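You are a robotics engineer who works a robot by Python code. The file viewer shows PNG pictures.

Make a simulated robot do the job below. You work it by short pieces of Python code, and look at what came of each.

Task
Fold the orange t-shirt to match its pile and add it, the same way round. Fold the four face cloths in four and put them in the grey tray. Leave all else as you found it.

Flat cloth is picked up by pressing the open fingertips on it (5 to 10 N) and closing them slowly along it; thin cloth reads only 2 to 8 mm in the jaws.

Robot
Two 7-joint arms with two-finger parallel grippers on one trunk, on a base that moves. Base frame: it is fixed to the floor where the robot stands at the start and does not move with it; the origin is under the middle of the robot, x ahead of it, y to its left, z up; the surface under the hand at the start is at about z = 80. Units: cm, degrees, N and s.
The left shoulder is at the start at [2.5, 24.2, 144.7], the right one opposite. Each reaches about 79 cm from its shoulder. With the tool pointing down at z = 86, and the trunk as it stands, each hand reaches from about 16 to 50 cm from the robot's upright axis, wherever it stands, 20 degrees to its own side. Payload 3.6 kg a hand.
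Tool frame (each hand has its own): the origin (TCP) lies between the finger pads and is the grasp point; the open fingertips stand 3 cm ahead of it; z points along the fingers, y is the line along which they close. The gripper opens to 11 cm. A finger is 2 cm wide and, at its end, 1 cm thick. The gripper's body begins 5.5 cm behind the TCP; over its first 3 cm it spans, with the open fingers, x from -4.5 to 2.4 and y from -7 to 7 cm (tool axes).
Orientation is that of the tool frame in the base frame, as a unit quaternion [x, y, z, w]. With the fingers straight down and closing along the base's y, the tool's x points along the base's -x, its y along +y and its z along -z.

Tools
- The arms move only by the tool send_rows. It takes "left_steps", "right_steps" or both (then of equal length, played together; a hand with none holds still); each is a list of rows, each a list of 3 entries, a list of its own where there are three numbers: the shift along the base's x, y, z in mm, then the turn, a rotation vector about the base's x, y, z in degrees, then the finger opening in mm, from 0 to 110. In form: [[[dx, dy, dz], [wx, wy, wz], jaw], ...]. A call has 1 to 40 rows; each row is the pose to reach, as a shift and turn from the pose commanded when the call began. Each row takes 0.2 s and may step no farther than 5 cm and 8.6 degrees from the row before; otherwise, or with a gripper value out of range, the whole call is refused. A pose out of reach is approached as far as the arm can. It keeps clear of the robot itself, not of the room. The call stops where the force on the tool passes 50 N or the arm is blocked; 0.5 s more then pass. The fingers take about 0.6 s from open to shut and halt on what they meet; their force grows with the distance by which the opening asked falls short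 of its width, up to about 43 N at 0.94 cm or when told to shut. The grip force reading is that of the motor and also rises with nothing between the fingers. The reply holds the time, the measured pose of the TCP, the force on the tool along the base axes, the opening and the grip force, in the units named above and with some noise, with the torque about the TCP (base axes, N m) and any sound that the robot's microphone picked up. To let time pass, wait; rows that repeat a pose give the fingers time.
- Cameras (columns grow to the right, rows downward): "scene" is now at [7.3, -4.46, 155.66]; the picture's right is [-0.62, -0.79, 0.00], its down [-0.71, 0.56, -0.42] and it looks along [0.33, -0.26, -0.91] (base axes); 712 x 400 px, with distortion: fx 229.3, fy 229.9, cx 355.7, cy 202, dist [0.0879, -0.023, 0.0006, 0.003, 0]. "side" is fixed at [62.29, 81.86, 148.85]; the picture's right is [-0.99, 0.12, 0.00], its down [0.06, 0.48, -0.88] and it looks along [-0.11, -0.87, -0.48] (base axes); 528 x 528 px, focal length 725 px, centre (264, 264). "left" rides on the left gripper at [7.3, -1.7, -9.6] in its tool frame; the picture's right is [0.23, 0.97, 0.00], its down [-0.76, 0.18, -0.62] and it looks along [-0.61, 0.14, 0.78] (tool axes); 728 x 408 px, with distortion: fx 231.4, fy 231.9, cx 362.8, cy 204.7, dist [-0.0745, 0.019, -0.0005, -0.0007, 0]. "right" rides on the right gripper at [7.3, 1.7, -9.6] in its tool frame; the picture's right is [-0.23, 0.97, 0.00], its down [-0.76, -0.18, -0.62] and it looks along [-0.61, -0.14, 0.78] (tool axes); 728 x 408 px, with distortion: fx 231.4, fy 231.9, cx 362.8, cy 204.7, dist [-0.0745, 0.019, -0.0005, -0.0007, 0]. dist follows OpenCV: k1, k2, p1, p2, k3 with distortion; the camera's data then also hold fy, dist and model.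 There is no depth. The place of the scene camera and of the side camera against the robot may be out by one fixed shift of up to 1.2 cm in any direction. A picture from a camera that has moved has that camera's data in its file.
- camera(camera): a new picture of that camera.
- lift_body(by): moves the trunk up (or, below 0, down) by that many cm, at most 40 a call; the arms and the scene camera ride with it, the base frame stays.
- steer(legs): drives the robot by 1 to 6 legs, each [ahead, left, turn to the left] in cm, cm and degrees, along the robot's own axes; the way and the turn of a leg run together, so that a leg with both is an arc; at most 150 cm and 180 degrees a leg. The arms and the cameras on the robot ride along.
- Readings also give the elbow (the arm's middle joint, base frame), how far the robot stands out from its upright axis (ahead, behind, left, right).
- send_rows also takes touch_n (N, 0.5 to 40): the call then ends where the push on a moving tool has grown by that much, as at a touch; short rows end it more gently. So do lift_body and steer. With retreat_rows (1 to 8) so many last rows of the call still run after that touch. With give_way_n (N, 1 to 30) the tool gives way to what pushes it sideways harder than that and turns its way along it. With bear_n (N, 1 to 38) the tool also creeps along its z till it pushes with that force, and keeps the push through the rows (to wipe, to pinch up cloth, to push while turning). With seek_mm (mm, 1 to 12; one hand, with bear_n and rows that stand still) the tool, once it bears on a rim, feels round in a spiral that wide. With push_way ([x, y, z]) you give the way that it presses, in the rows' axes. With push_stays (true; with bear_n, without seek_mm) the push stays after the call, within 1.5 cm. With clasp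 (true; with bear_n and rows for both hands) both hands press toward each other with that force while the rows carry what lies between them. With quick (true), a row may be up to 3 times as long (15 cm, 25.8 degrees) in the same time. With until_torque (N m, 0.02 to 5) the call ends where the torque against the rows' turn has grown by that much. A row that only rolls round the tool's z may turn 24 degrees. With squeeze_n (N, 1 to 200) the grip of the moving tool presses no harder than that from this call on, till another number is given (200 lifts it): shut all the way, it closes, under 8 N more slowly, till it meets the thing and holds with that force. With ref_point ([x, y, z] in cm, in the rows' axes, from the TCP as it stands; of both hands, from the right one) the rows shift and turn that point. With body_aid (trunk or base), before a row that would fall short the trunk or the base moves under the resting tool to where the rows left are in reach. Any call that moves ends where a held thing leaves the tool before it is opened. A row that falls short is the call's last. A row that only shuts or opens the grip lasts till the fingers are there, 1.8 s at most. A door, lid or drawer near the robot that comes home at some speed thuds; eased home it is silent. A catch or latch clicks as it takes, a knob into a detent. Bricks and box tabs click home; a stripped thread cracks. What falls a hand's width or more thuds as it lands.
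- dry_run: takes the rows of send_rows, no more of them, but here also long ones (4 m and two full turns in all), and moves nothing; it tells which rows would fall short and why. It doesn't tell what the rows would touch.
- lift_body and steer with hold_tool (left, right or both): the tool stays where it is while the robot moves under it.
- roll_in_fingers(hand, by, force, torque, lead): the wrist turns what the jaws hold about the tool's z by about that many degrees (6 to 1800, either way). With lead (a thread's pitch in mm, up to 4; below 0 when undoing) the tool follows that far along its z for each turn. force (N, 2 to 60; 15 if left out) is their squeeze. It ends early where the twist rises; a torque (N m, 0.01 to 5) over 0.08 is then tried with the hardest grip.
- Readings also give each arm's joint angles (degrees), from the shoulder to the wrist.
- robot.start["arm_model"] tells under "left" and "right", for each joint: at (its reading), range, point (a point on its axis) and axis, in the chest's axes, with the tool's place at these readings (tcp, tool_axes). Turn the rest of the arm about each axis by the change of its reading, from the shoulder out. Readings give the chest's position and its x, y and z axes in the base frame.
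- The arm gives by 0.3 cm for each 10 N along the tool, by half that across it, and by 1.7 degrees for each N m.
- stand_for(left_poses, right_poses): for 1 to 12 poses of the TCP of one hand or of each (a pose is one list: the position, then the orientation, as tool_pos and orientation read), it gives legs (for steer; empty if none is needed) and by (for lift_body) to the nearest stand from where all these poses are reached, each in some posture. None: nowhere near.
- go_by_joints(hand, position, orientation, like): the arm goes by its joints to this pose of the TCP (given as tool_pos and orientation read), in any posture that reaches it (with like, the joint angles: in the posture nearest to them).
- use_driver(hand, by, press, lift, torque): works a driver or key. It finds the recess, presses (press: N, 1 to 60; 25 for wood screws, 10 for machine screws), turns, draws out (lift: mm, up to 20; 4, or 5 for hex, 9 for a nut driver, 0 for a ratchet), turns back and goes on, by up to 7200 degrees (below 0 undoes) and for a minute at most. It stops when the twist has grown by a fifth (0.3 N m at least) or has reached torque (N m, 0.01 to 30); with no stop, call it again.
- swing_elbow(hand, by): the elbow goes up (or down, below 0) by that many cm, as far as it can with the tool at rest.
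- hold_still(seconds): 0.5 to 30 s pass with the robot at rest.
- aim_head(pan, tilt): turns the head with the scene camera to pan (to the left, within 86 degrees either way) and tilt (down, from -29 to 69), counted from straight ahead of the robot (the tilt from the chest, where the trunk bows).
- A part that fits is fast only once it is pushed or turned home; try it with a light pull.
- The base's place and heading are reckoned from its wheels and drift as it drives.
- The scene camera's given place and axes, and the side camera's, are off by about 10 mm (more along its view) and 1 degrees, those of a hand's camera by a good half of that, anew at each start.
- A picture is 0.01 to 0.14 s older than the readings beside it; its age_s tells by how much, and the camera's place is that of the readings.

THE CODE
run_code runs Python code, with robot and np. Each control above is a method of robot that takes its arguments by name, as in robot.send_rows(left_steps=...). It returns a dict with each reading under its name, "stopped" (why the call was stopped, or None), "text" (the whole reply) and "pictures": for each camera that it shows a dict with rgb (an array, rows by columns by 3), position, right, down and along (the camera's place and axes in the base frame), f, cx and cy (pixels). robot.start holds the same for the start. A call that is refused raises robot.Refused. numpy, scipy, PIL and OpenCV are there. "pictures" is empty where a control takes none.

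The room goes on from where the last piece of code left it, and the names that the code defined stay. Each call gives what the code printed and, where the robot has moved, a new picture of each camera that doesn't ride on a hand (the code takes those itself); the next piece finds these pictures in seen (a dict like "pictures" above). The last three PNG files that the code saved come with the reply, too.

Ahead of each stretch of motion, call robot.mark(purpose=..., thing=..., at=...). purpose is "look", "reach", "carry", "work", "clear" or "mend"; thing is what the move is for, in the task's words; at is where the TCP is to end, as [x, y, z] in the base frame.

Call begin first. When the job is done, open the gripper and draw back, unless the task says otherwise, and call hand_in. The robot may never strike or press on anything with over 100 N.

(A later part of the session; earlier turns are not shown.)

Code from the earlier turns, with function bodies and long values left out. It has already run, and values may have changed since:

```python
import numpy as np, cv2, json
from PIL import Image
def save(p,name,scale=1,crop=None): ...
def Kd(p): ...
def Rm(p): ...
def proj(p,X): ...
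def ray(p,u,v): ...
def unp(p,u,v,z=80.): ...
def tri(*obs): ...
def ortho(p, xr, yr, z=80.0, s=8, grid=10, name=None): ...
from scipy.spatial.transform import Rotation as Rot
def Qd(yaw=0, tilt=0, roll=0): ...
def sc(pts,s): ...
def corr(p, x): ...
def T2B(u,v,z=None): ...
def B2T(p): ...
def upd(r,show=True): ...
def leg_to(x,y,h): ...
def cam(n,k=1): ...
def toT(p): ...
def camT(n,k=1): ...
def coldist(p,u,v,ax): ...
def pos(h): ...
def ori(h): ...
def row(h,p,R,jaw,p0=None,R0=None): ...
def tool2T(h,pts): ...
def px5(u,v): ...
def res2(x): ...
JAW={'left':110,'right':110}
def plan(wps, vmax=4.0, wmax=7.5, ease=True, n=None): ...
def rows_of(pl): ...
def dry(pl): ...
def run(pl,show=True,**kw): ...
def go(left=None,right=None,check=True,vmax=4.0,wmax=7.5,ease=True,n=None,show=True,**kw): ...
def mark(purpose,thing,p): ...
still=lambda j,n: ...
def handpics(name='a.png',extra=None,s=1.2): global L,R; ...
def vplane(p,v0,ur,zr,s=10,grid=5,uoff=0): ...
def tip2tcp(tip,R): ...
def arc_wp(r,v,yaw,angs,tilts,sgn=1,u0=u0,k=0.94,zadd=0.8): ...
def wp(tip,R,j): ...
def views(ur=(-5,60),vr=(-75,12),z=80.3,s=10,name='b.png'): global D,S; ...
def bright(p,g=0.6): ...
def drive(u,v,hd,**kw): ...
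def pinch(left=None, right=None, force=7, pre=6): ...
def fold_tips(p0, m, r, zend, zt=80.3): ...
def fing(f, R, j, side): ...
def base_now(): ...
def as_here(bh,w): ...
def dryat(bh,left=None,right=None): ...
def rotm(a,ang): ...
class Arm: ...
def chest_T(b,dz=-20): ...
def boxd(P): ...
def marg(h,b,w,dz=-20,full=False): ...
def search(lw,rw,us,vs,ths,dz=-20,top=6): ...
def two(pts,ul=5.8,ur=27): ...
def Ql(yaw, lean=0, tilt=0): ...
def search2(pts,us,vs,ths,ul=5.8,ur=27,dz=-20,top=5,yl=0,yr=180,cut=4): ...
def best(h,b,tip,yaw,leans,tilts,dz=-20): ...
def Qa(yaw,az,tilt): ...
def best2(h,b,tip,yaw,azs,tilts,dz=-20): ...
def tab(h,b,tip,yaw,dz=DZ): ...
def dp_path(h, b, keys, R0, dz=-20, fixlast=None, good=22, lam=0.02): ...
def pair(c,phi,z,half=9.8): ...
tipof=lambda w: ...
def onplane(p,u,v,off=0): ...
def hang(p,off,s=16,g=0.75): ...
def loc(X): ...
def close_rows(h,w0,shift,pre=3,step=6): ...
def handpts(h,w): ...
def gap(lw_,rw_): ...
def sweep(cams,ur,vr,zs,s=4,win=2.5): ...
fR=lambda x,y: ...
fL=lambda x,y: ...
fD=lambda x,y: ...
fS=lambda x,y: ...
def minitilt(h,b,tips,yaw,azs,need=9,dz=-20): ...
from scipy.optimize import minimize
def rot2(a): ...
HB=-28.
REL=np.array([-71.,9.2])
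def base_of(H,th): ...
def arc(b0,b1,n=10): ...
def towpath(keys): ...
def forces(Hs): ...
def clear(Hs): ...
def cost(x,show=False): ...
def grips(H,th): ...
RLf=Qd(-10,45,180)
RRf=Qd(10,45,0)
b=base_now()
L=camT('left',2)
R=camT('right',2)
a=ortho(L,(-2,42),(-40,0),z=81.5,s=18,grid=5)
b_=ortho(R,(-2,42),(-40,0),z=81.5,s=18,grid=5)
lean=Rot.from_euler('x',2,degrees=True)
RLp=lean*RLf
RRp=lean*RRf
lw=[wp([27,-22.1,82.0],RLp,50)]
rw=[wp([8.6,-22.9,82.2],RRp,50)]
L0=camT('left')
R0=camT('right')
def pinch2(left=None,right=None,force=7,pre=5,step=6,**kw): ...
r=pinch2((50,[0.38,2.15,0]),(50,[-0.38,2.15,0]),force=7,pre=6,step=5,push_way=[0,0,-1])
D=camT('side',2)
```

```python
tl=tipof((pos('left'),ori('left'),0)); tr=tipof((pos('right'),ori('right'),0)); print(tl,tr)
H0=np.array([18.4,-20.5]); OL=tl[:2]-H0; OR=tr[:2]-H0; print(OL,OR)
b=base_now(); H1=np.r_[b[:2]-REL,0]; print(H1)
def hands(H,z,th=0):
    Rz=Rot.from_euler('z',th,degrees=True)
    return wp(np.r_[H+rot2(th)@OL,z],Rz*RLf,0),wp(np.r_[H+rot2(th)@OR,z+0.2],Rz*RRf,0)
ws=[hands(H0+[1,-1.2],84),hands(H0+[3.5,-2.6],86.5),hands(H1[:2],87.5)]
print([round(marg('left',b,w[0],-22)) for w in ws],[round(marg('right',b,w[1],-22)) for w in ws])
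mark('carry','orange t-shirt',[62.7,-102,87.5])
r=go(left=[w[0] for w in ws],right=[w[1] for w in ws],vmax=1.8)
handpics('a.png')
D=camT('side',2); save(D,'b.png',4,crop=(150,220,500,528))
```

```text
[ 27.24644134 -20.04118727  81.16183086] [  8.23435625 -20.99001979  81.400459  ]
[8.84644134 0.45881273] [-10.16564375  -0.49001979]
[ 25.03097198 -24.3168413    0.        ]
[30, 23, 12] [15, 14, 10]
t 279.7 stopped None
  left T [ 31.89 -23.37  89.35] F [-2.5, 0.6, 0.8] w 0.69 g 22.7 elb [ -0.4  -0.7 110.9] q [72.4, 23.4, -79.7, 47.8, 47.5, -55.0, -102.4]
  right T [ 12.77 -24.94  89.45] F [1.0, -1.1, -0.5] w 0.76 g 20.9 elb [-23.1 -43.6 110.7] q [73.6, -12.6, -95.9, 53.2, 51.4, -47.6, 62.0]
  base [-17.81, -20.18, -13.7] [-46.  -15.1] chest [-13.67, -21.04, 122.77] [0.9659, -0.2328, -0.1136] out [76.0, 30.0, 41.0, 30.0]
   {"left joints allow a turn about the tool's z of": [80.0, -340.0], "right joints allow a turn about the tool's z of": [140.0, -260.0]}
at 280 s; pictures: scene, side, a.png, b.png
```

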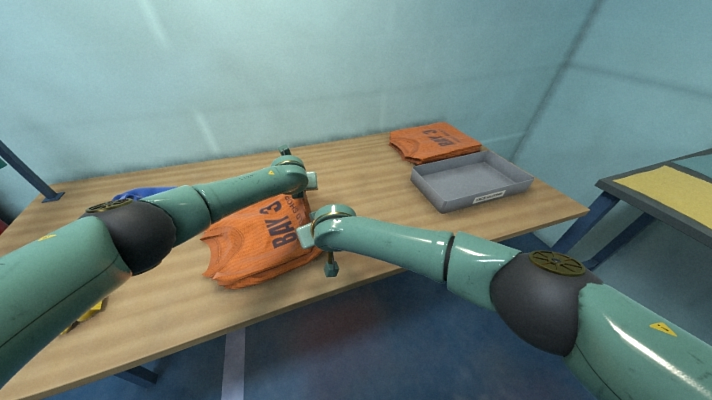

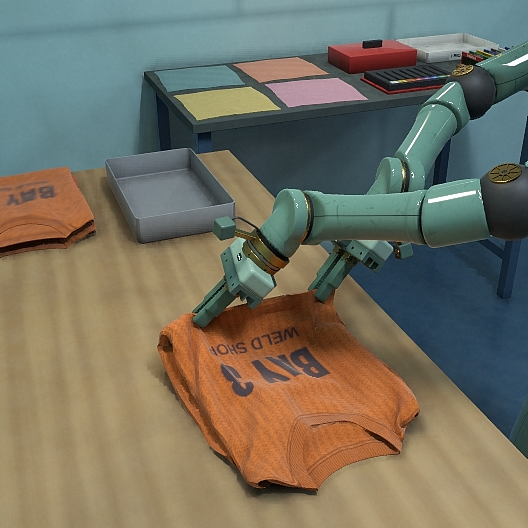

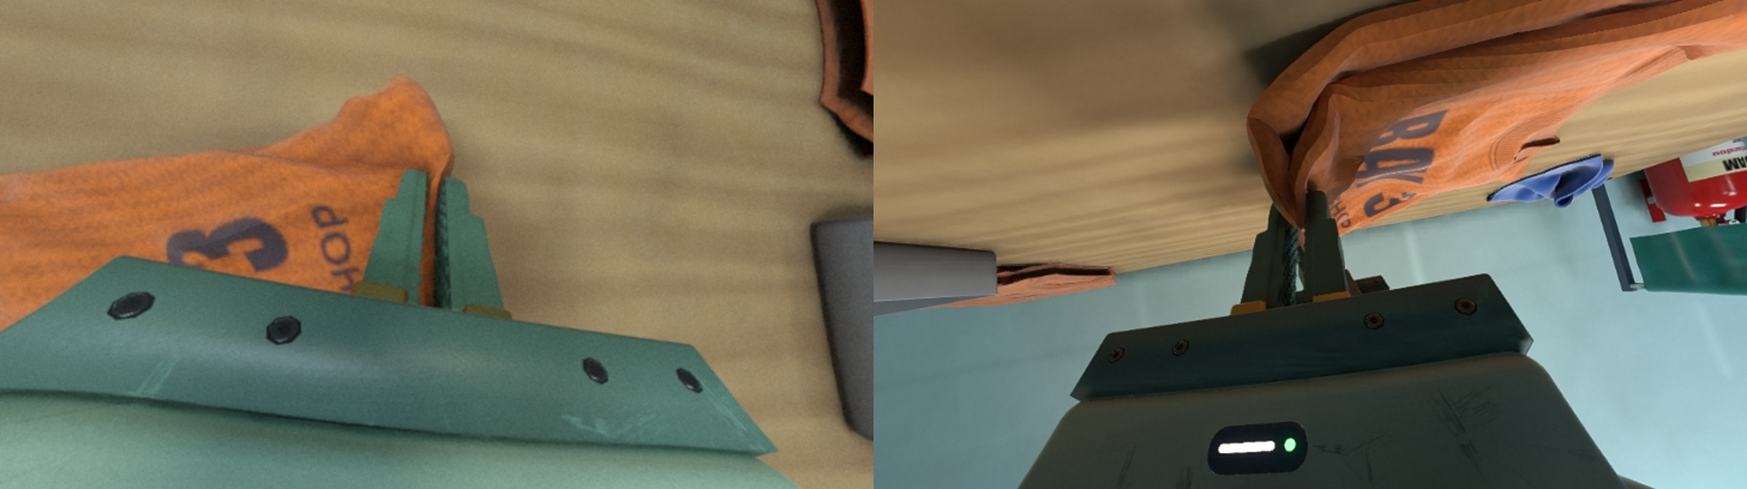

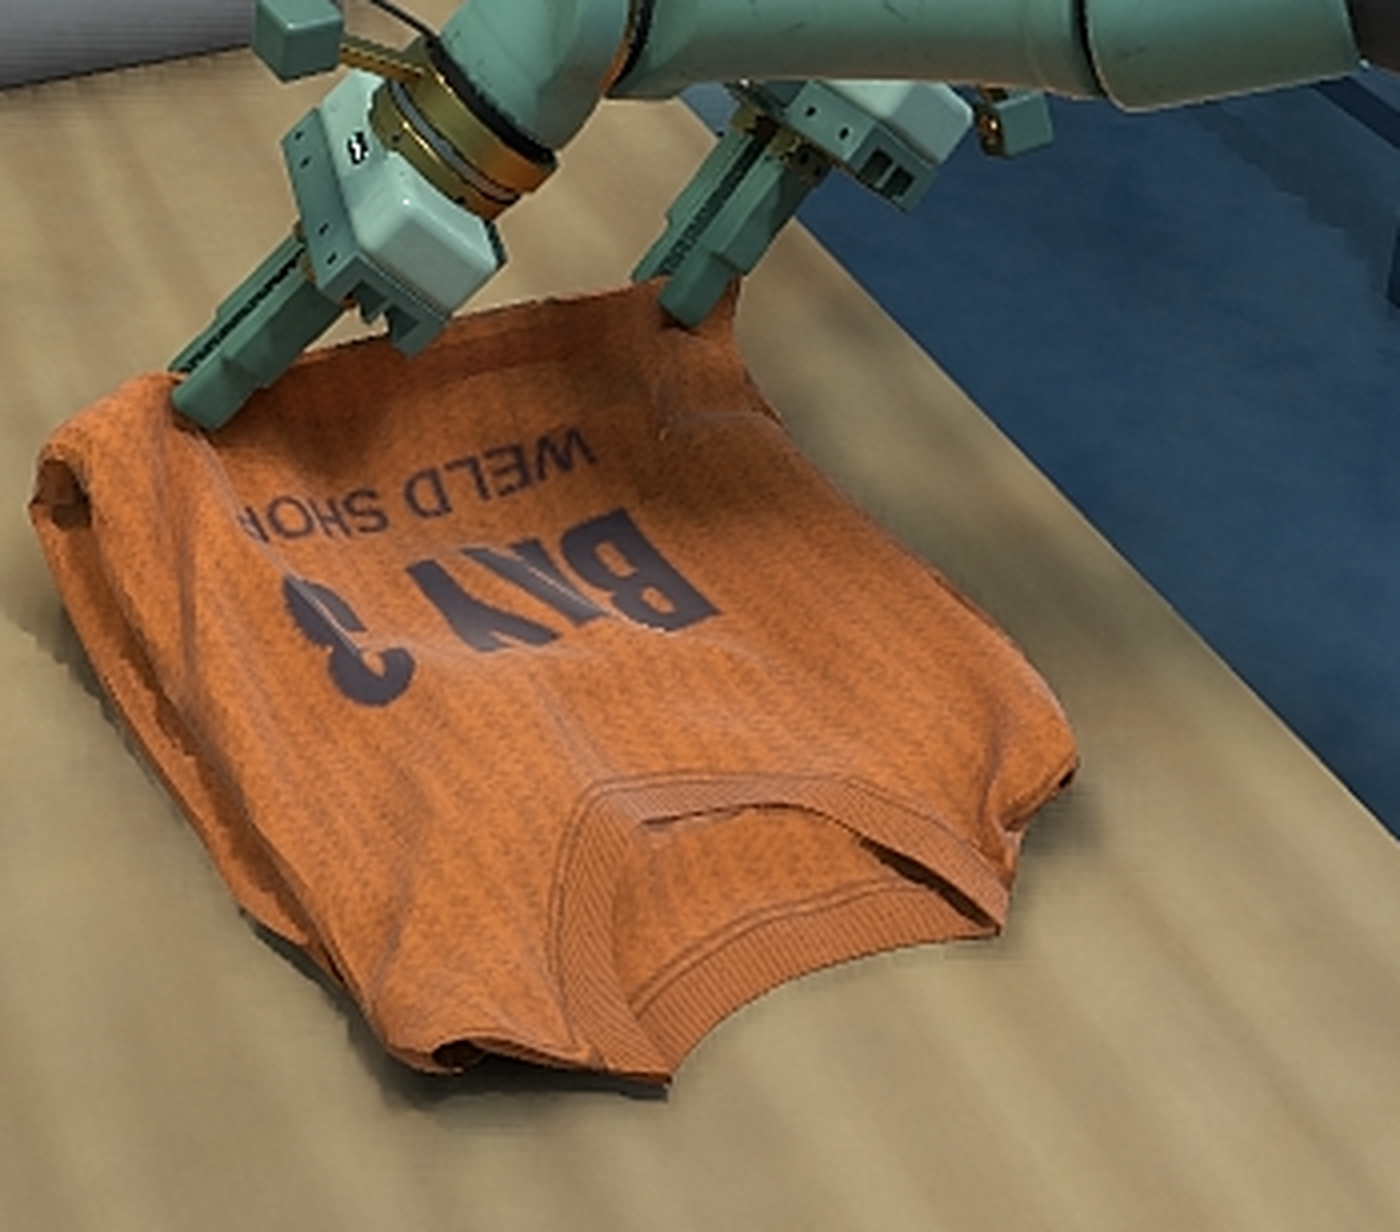

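```python
HE=np.array([56.,-102.2])
def clear(Hs):
    c=[]
    for h in Hs:
        q=rot2(-h[2])@(np.array([34.7,-65.])-h[:2]); c.append((np.hypot(max(-15.1-q[0],0),max(-4-q[1],q[1]-31,0)) if q[0]<-15.1 or q[1]<-4 else -(q[0]+15.1))-0.7)
    return np.array(c)
o=minimize(cost,np.array([42,-36,26, 53,-59,14, 56,-89,0.]),method='Powell',options={'maxiter':30}); print(o.fun,np.round(o.x,1)); cost(o.x,True)
K=[base_of(o.x[i:i+2],o.x[i+2]) for i in(0,3,6)]; print(np.round(K,1))
```

```text
1.7391649707954095 [ 46.4 -35.9  30.   53.8 -59.2  13.7  55.9 -87.4  -0.5]
[-44.5 -20.5 -25. ] [ 26.9 -26.    3. ] [0.83 0.05] 34.7
[-40.8 -31.  -19. ] [ 30.7 -29.    9. ] [0.83 0.05] 31.5
[-36. -41. -13.] [ 34.9 -31.5  15. ] [0.83 0.05] 27.6
[-30.2 -50.5  -7. ] [ 39.4 -33.7  21. ] [0.83 0.05] 22.9
[-23.4 -59.4  -1. ] [ 44.  -35.3  27. ] [0.83 0.05] 18.7
[-19.4 -63.8   0.4] [ 47.4 -38.1  28.4] [0.73 0.26] 15.5
[-18.9 -64.5  -2.9] [ 49.3 -42.7  25.1] [0.73 0.26] 11.9
[-18.4 -65.2  -6.1] [ 50.9 -47.3  21.9] [0.73 0.26] 8.5
[-17.9 -65.9  -9.4] [ 52.3 -52.   18.6] [0.73 0.26] 5.6
[-17.5 -66.6 -12.7] [ 53.4 -56.8  15.3] [0.73 0.26] 4.4
[-17.  -68.1 -15.7] [ 54.4 -62.   12.3] [0.7 0.3] 4.1
[-16.4 -70.1 -18.6] [ 55.2 -67.6   9.4] [0.7 0.3] 4.0
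[-15.8 -72.2 -21.4] [ 55.8 -73.2   6.6] [0.7 0.3] 4.2
[-15.4 -74.4 -24.2] [ 56.  -78.9   3.8] [0.7 0.3] 4.6
[-15.1 -76.5 -27. ] [ 56.  -84.5   1. ] [0.7 0.3] 5.2
[-15.  -79.1 -28.4] [ 55.9 -88.8  -0.4] [0.55 0.45] 5.6
[-15.  -82.2 -28.3] [ 55.9 -91.8  -0.3] [0.55 0.45] 5.6
[-15.  -85.3 -28.2] [ 55.9 -94.8  -0.2] [0.55 0.45] 5.6
[-15.  -88.4 -28.1] [ 56.  -97.7  -0.1] [0.55 0.45] 5.8
[-15.  -91.5 -28. ] [  56.  -100.7   -0. ] [0.55 0.45] 7.1
[[-19.7 -63.5   2. ]
 [-17.3 -67.  -14.3]
 [-15.  -77.6 -28.5]]
at 280 s; pictures: none, as the robot has not moved
```

```python
r=drive(-20,-63,1)
views((-5,75),(-115,10),z=81,s=7)
handpics('a.png')
```

```text
leg [ 36.9 -40.9  29.1]
t 285.5 stopped None
  left T [ 51.87 -31.08  89.36] F [-2.6, -0.7, 0.8] w 0.64 g 21.1 elb [ 12.7 -27.1 110.9] q [72.4, 23.5, -79.7, 47.8, 47.5, -54.9, -102.5]
  right T [ 36.01 -41.83  89.47] F [1.3, -0.3, -0.5] w 0.76 g 19.5 elb [ 13.7 -75.6 110.7] q [73.6, -12.5, -95.9, 53.2, 51.4, -47.7, 62.0]
  base [19.02, -58.85, 15.8] [-19.9 -61.7] chest [22.89, -57.79, 122.81] [0.9566, 0.2683, -0.1134] out [76.0, 33.0, 41.0, 30.0]
at 286 s; pictures: scene, side, b.png, a.png
```

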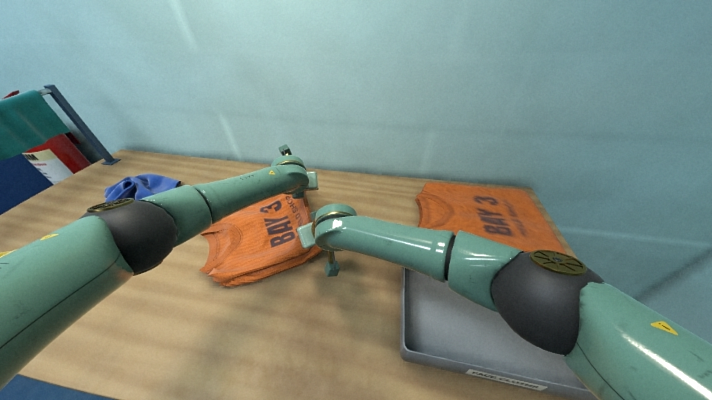

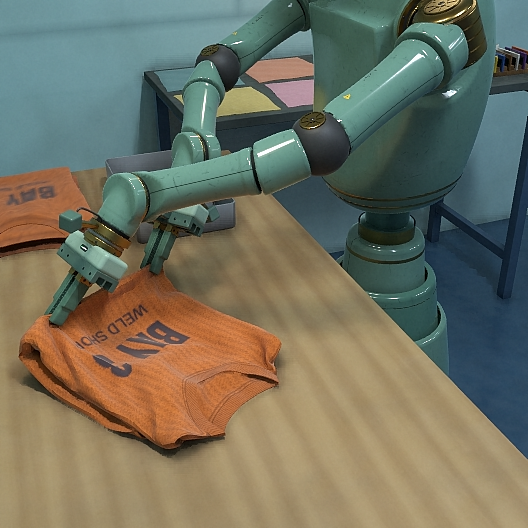

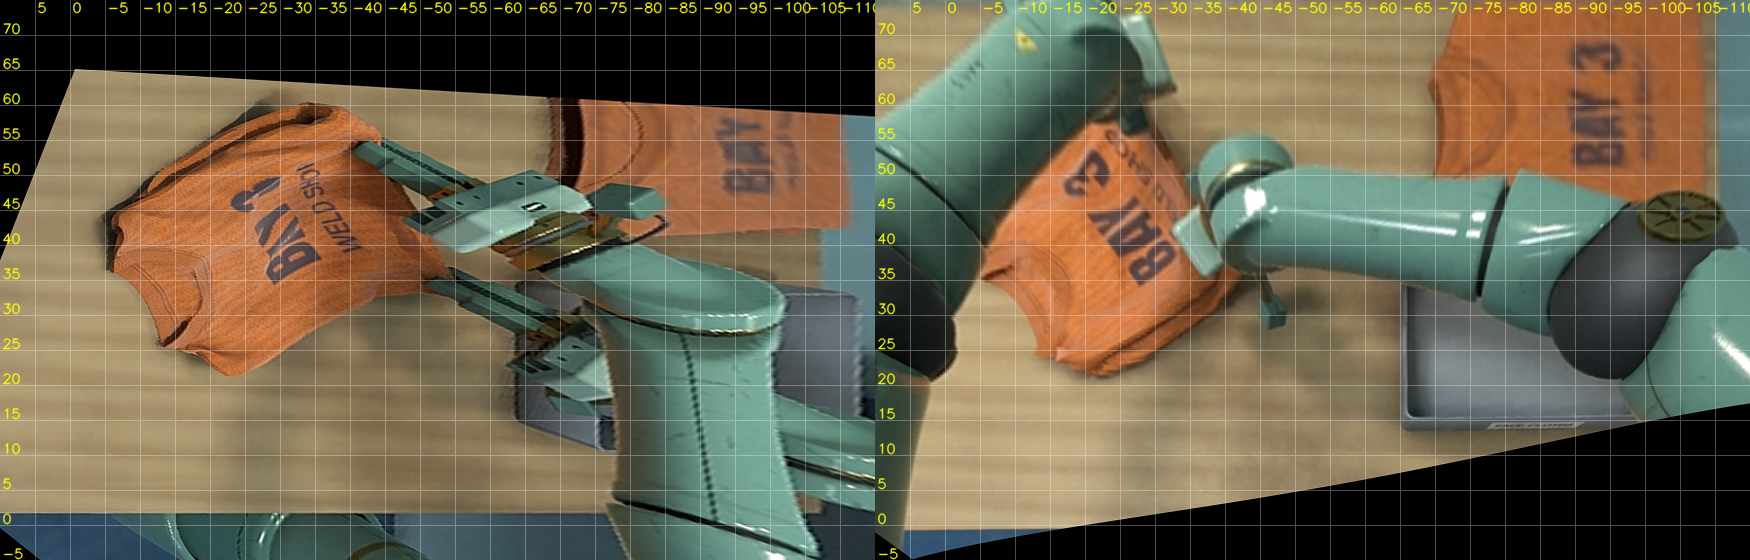

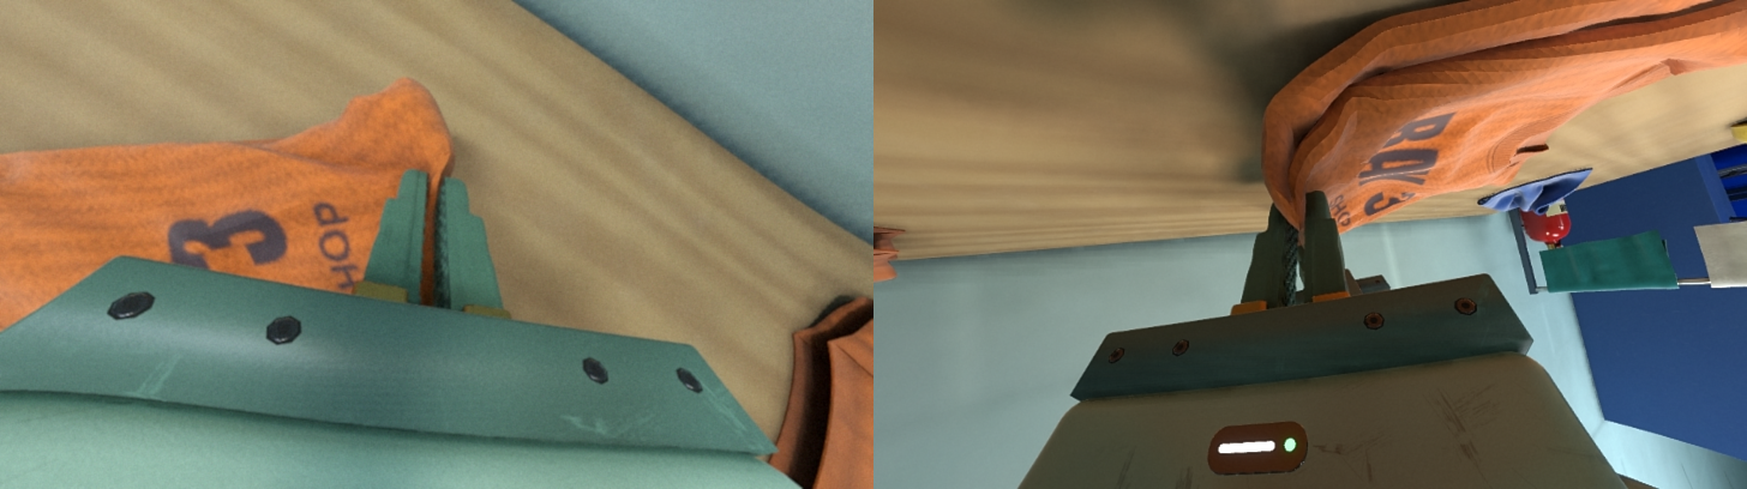

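```python
r=drive(-17.2,-67,-14.8)
views((25,80),(-115,-15),z=83,s=9)
L=camT('left',2); R=camT('right',2)
a=ortho(L,(25,80),(-115,-15),z=83,s=9,grid=5,name='c.png')
handpics('a.png')
```

```text
leg [  3.3  -4.9 -16.2]
t 288.0 stopped None
  left T [ 60.29 -57.74  89.32] F [-2.3, -0.2, 0.7] w 0.64 g 20.5 elb [ 23.7 -42.9 110.9] q [72.4, 23.4, -79.7, 47.8, 47.5, -55.0, -102.4]
  right T [ 42.03 -63.62  89.46] F [1.2, -0.7, -0.5] w 0.76 g 19.6 elb [ 11.2 -89.8 110.7] q [73.6, -12.5, -95.9, 53.2, 51.5, -47.6, 61.8]
  base [22.93, -63.57, -0.6] [-17.3 -67.3] chest [27.0, -63.49, 122.78] [0.9935, -0.0099, -0.1138] out [76.0, 32.0, 41.0, 31.0]
at 288 s; pictures: scene, side, b.png, c.png, a.png
```

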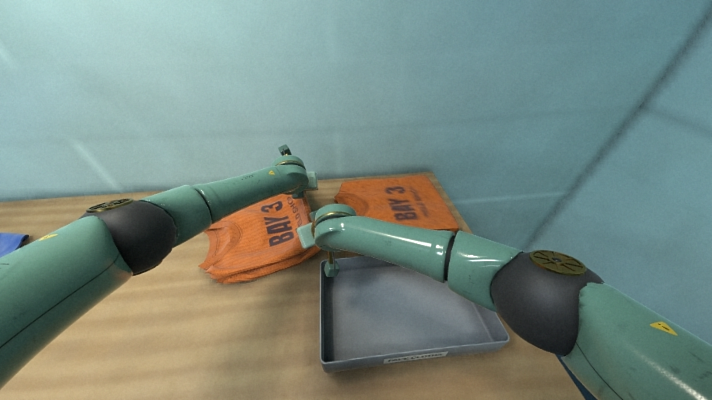

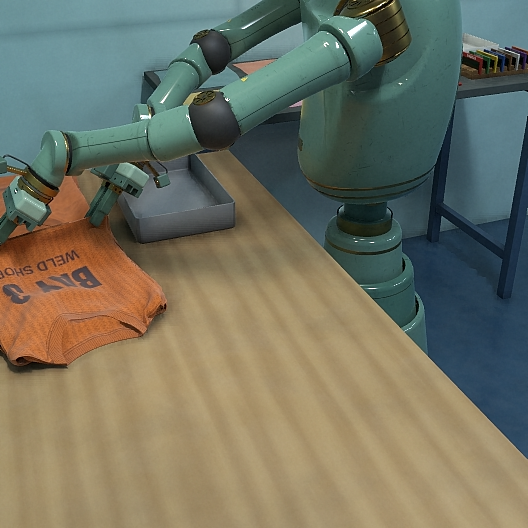

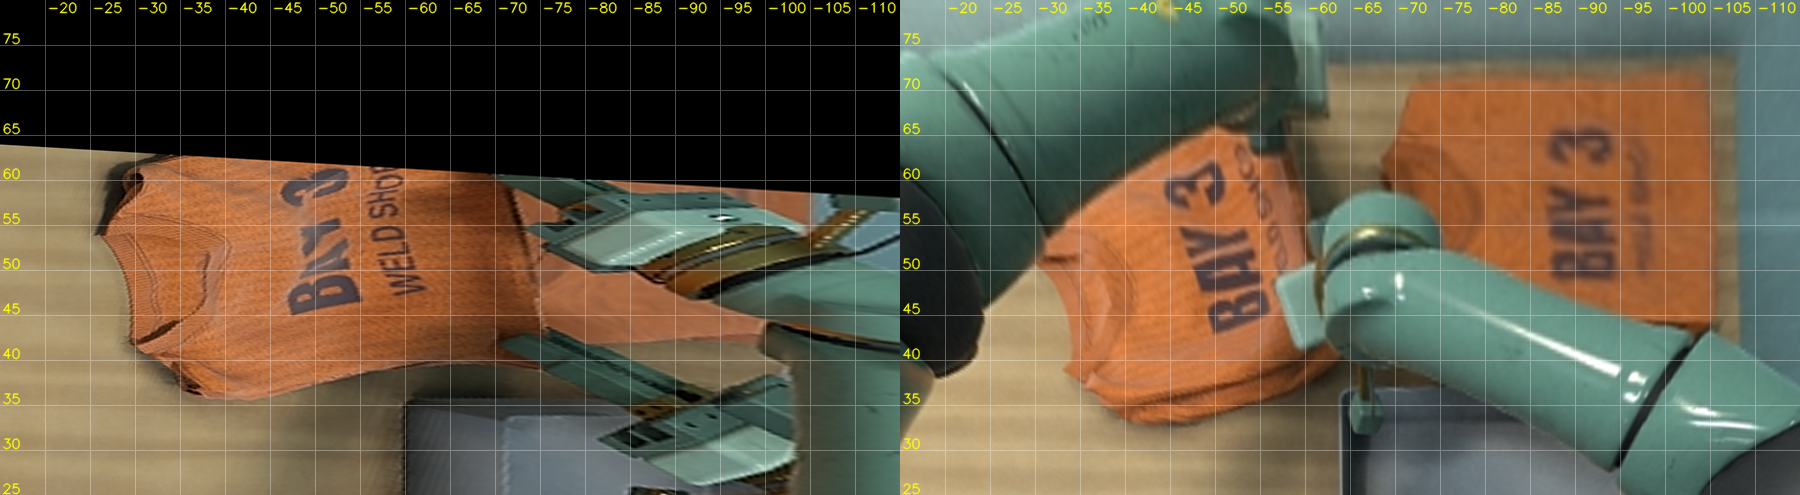

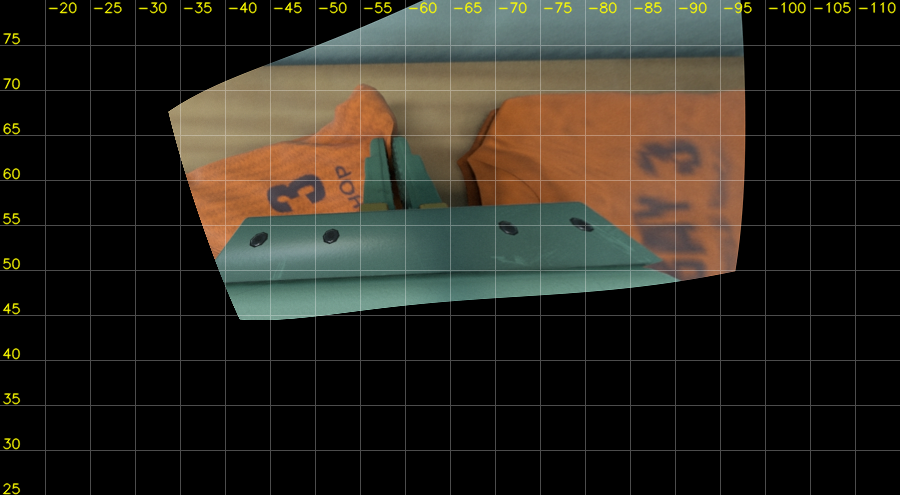

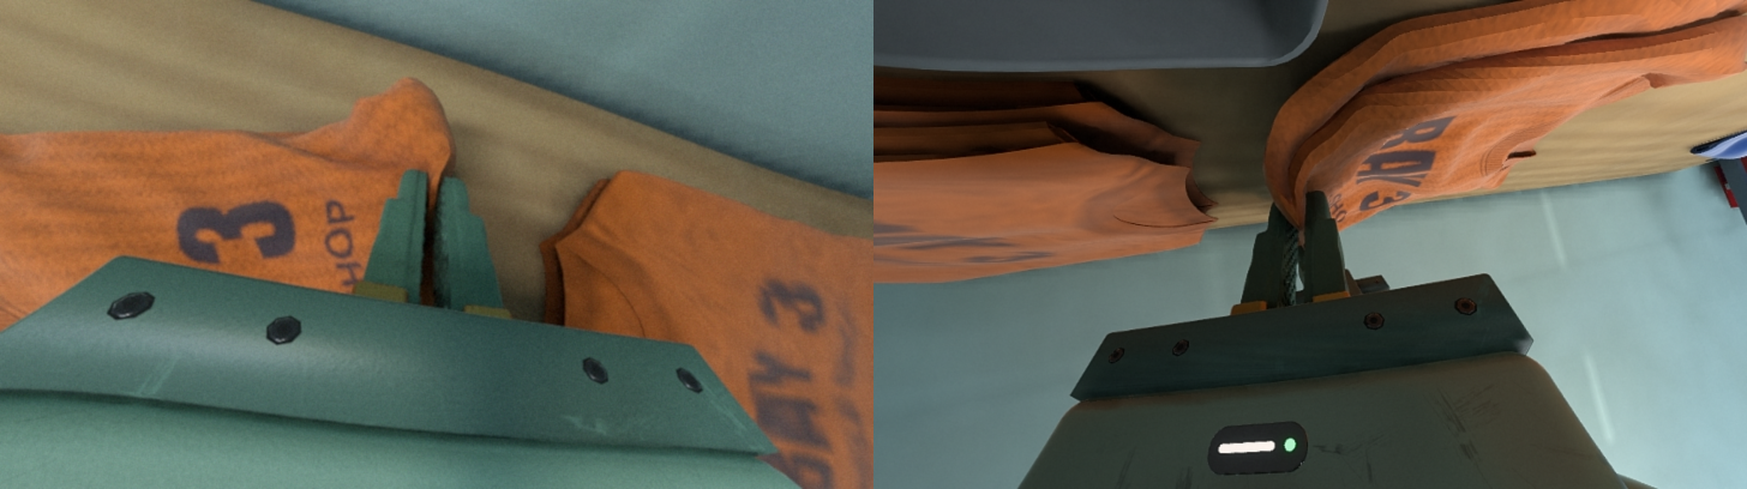

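```python
b=base_now(); Hn=b[:2]-rot2(b[2]-HB)@REL; print(Hn,b[2]-HB)
def clear2(Hs,cor=(35,-62.5)):
    c=[]
    for h in Hs:
        q=rot2(-h[2])@(np.array(cor)-h[:2]); c.append(np.hypot(max(-15.1-q[0],0),max(-4-q[1],q[1]-31,0)) if q[0]<-15.1 or q[1]<-4 else -(q[0]+15.1))
    return np.array(c)
for k in([55.7,-84,-0.5],[55.7,-78,0],[55.7,-76,1]):
    B,Hs=towpath([np.r_[Hn,b[2]-HB],k]); print(k,np.round(B[-1],1),np.round(clear2(Hs),1),np.round(forces(Hs)[3],2))
pl_,pr_=pos('left'),pos('right')
r=go(left=[(pl_+[0,0,2.5],ori('left'),0)],right=[(pr_+[0,0,2.2],ori('right'),0)],n=3,show=False)
tg=base_of(np.array([55.7,-78.]),0)
r=drive(*tg)
views((25,80),(-115,-15),z=83,s=9)
handpics('a.png')
```

```text
[ 53.95022006 -60.2679704 ] 13.0
[55.7, -84, -0.5] [-15.2 -74.2 -28.5] [3.9 3.9 3.9 4.  4.1 4.3 4.5 4.7 5.  5.4 5.8] [0.72 0.26 2.39]
[55.7, -78, 0] [-15.3 -68.8 -28. ] [3.9 3.9 4.  4.1 4.2 4.4 4.5 4.8 5.  5.3 5.6] [0.79 0.18 1.79]
[55.7, -76, 1] [-15.4 -68.  -27. ] [3.9 3.9 4.  4.1 4.2 4.3 4.5 4.7 4.9 5.1 5.4] [0.8  0.17 1.59]
leg [  2.4  -0.7 -13.1]
t 290.7 stopped None
  left T [ 62.32 -76.76  91.89] F [-2.2, 0.9, 0.9] w 0.64 g 20.7 elb [ 30.5 -53.3 111.9] q [73.9, 25.6, -78.6, 52.5, 49.5, -59.6, -101.6]
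  right T [ 43.34 -78.42  91.73] F [0.8, -0.7, -0.4] w 0.76 g 19.5 elb [  7.5 -97.9 111.7] q [75.6, -11.3, -94.2, 56.7, 53.6, -50.9, 62.4]
  base [25.23, -64.28, -13.5] [-15.2 -68.5] chest [29.12, -65.21, 122.79] [0.9659, -0.2328, -0.1131] out [76.0, 29.0, 42.0, 30.0]
at 291 s; pictures: scene, side, b.png, a.png
```

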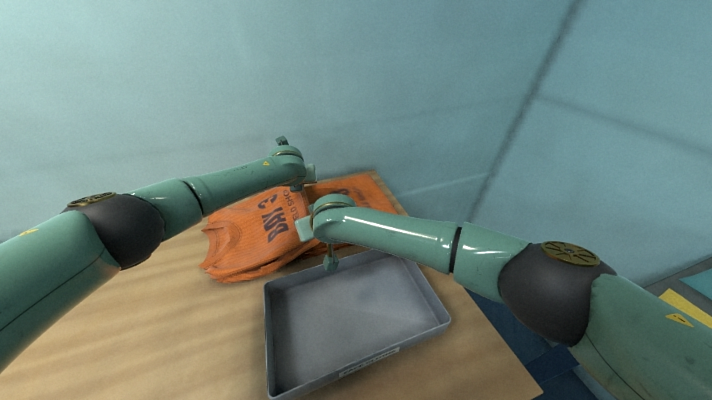

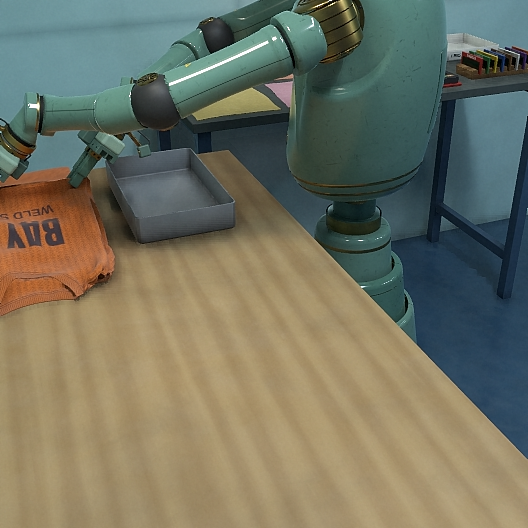

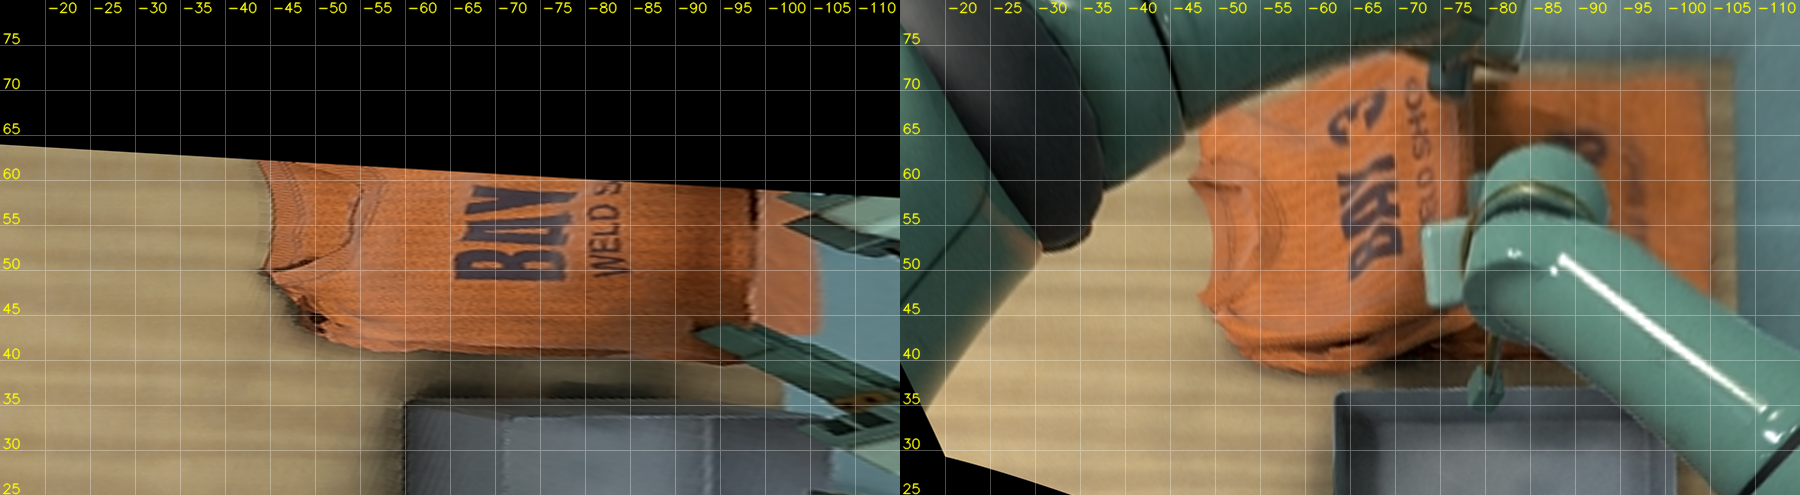

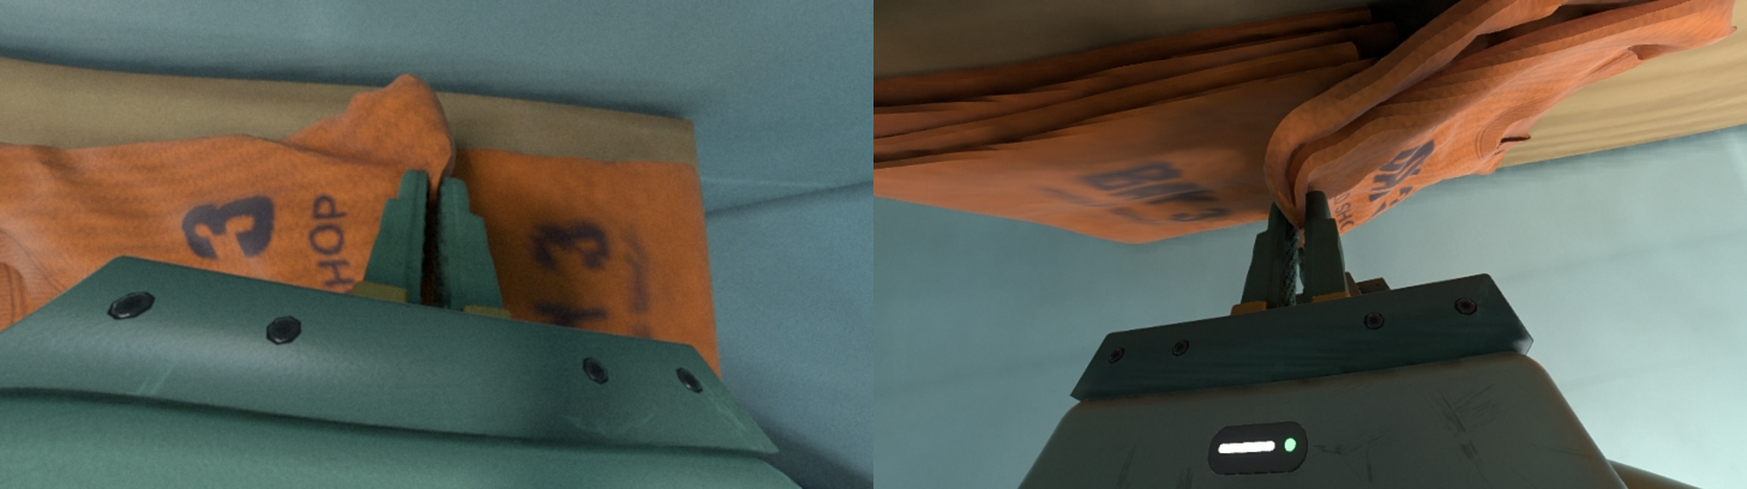

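```python
L=camT('left',2); a0=ortho(L,(45,80),(-115,-55),z=83,s=12,grid=5)
r=drive(-15.2,-79.8,-28)
views((25,80),(-115,-35),z=83,s=10)
L=camT('left',2); a1=ortho(L,(45,80),(-115,-55),z=83,s=12,grid=5)
Image.fromarray(np.hstack([a0,a1])).save('c.png')
handpics('a.png')
```

```text
leg [ 5.3 -9.9 -0.1]
t 293.1 stopped None
  left T [ 62.35 -88.15  91.79] F [-2.0, 0.8, 0.6] w 0.64 g 20.8 elb [ 30.6 -64.4 111.8] q [73.9, 25.6, -78.6, 52.5, 49.5, -59.6, -101.6]
  right T [ 43.34 -89.74  91.69] F [0.7, -0.6, -0.9] w 0.76 g 19.2 elb [   7.5 -109.   111.7] q [75.5, -11.4, -94.2, 56.5, 53.6, -50.9, 62.3]
  base [27.77, -75.13, -13.5] [-15.5 -79.7] chest [31.94, -76.05, 122.77] [0.9653, -0.2352, -0.1139] out [76.0, 32.0, 42.0, 30.0]
at 293 s; pictures: scene, side, b.png, c.png, a.png
```

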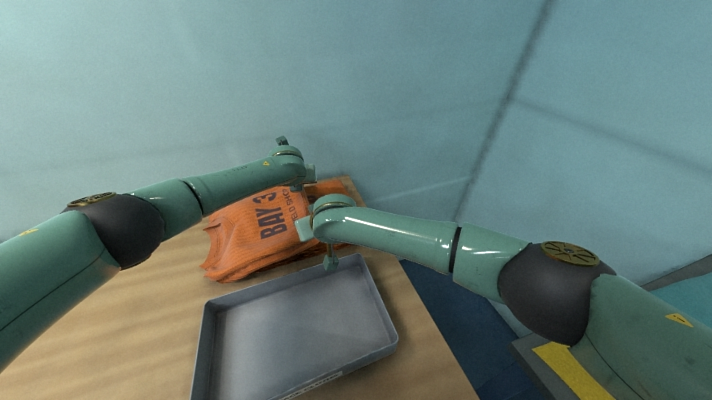

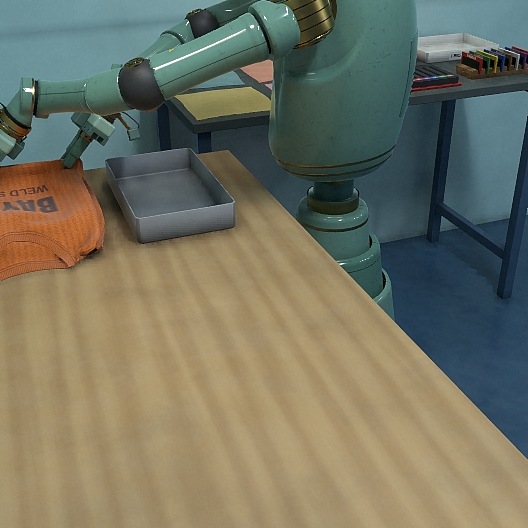

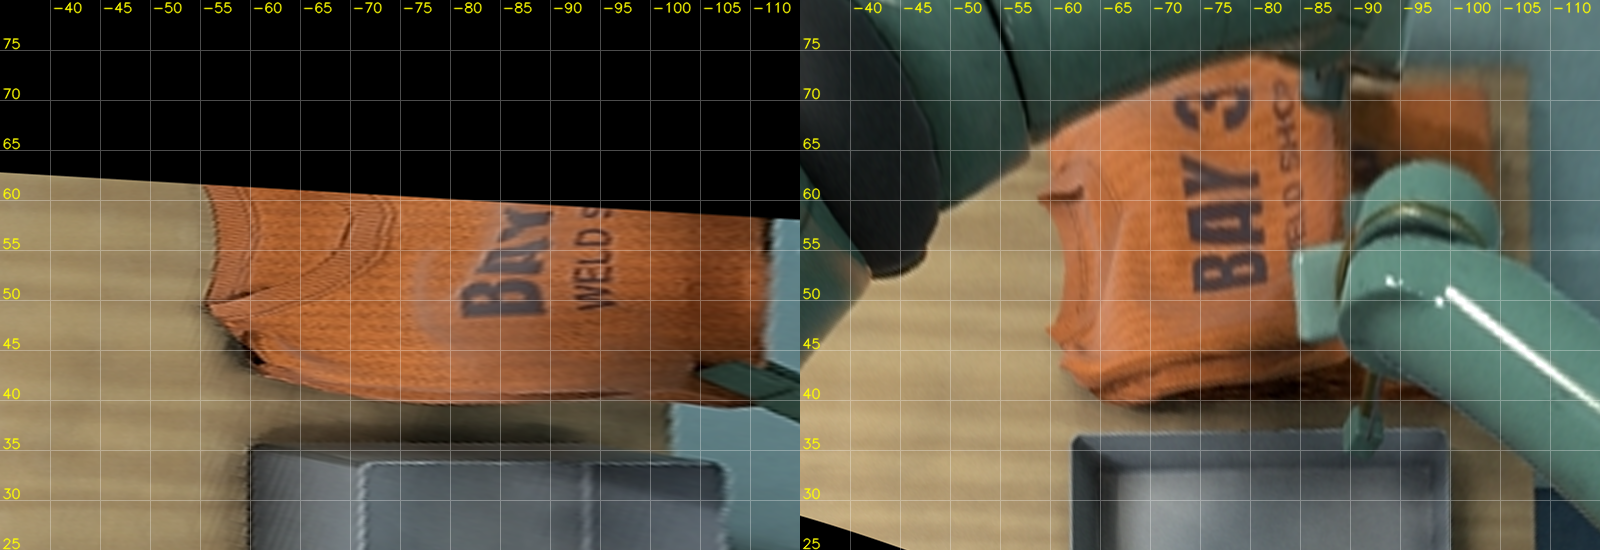

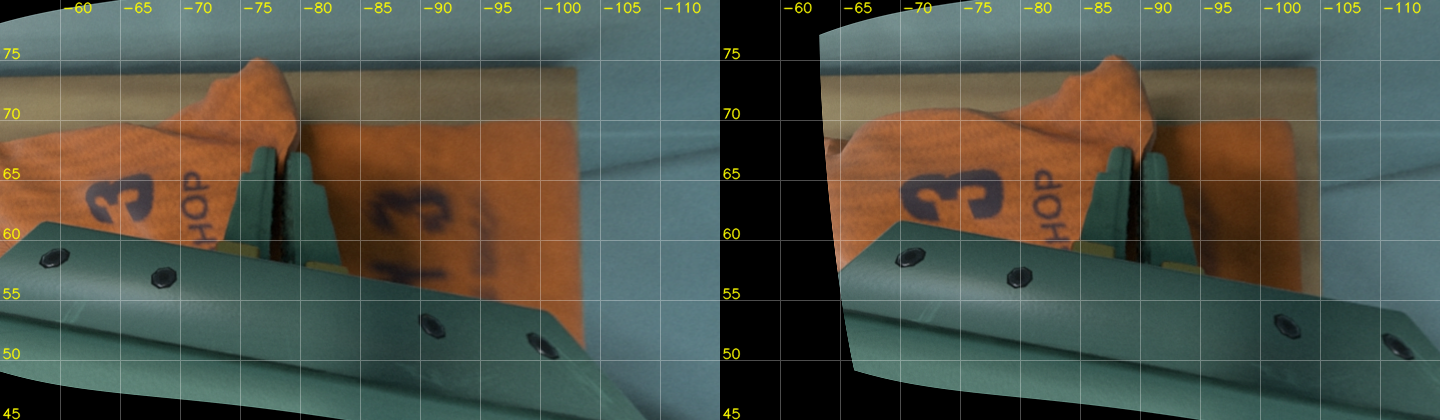

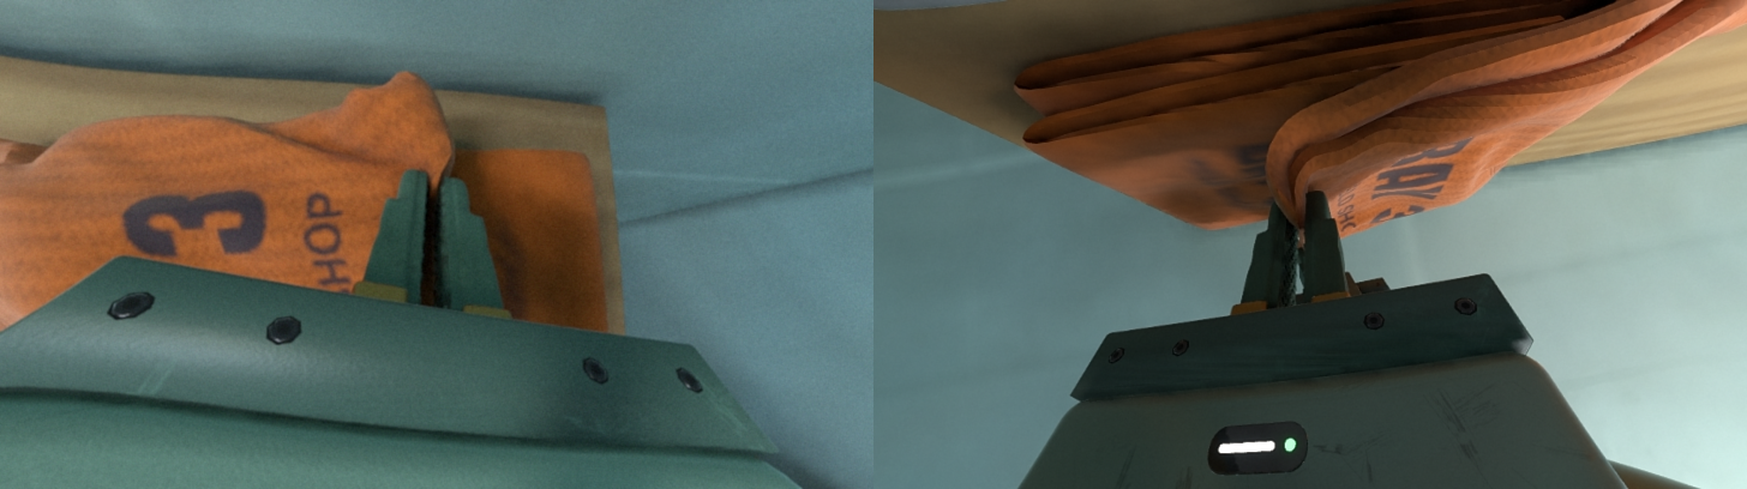

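```python
b=base_now()
r=drive(b[0]+0.3,b[1]-8.9,-28)
tl=tipof((pos('left'),ori('left'),0)); tr=tipof((pos('right'),ori('right'),0)); print(tl,tr)
L=camT('left',2); a1=ortho(L,(45,80),(-115,-55),z=83,s=12,grid=5,name='c.png')
views((25,80),(-115,-35),z=83,s=10)
handpics('a.png')
```

```text
leg [ 4.4 -7.7 -0.1]
t 294.7 stopped None
  left T [ 62.56 -97.06  91.83] F [-2.1, 0.6, 0.8] w 0.64 g 20.9 elb [ 30.9 -73.4 111.8] q [73.9, 25.6, -78.6, 52.5, 49.5, -59.6, -101.6]
  right T [ 43.56 -98.67  91.7 ] F [0.6, -0.6, -0.8] w 0.76 g 20.0 elb [   7.7 -117.9  111.7] q [75.5, -11.4, -94.2, 56.6, 53.6, -50.9, 62.3]
  base [30.24, -83.63, -13.6] [-15.2 -88.5] chest [34.35, -84.59, 122.78] [0.9651, -0.2358, -0.1139] out [76.0, 32.0, 42.0, 30.0]
[ 64.63911091 -97.43493182  89.69798569] [ 45.62634693 -98.27721778  89.56409201]
at 295 s; pictures: scene, side, c.png, b.png, a.png
```

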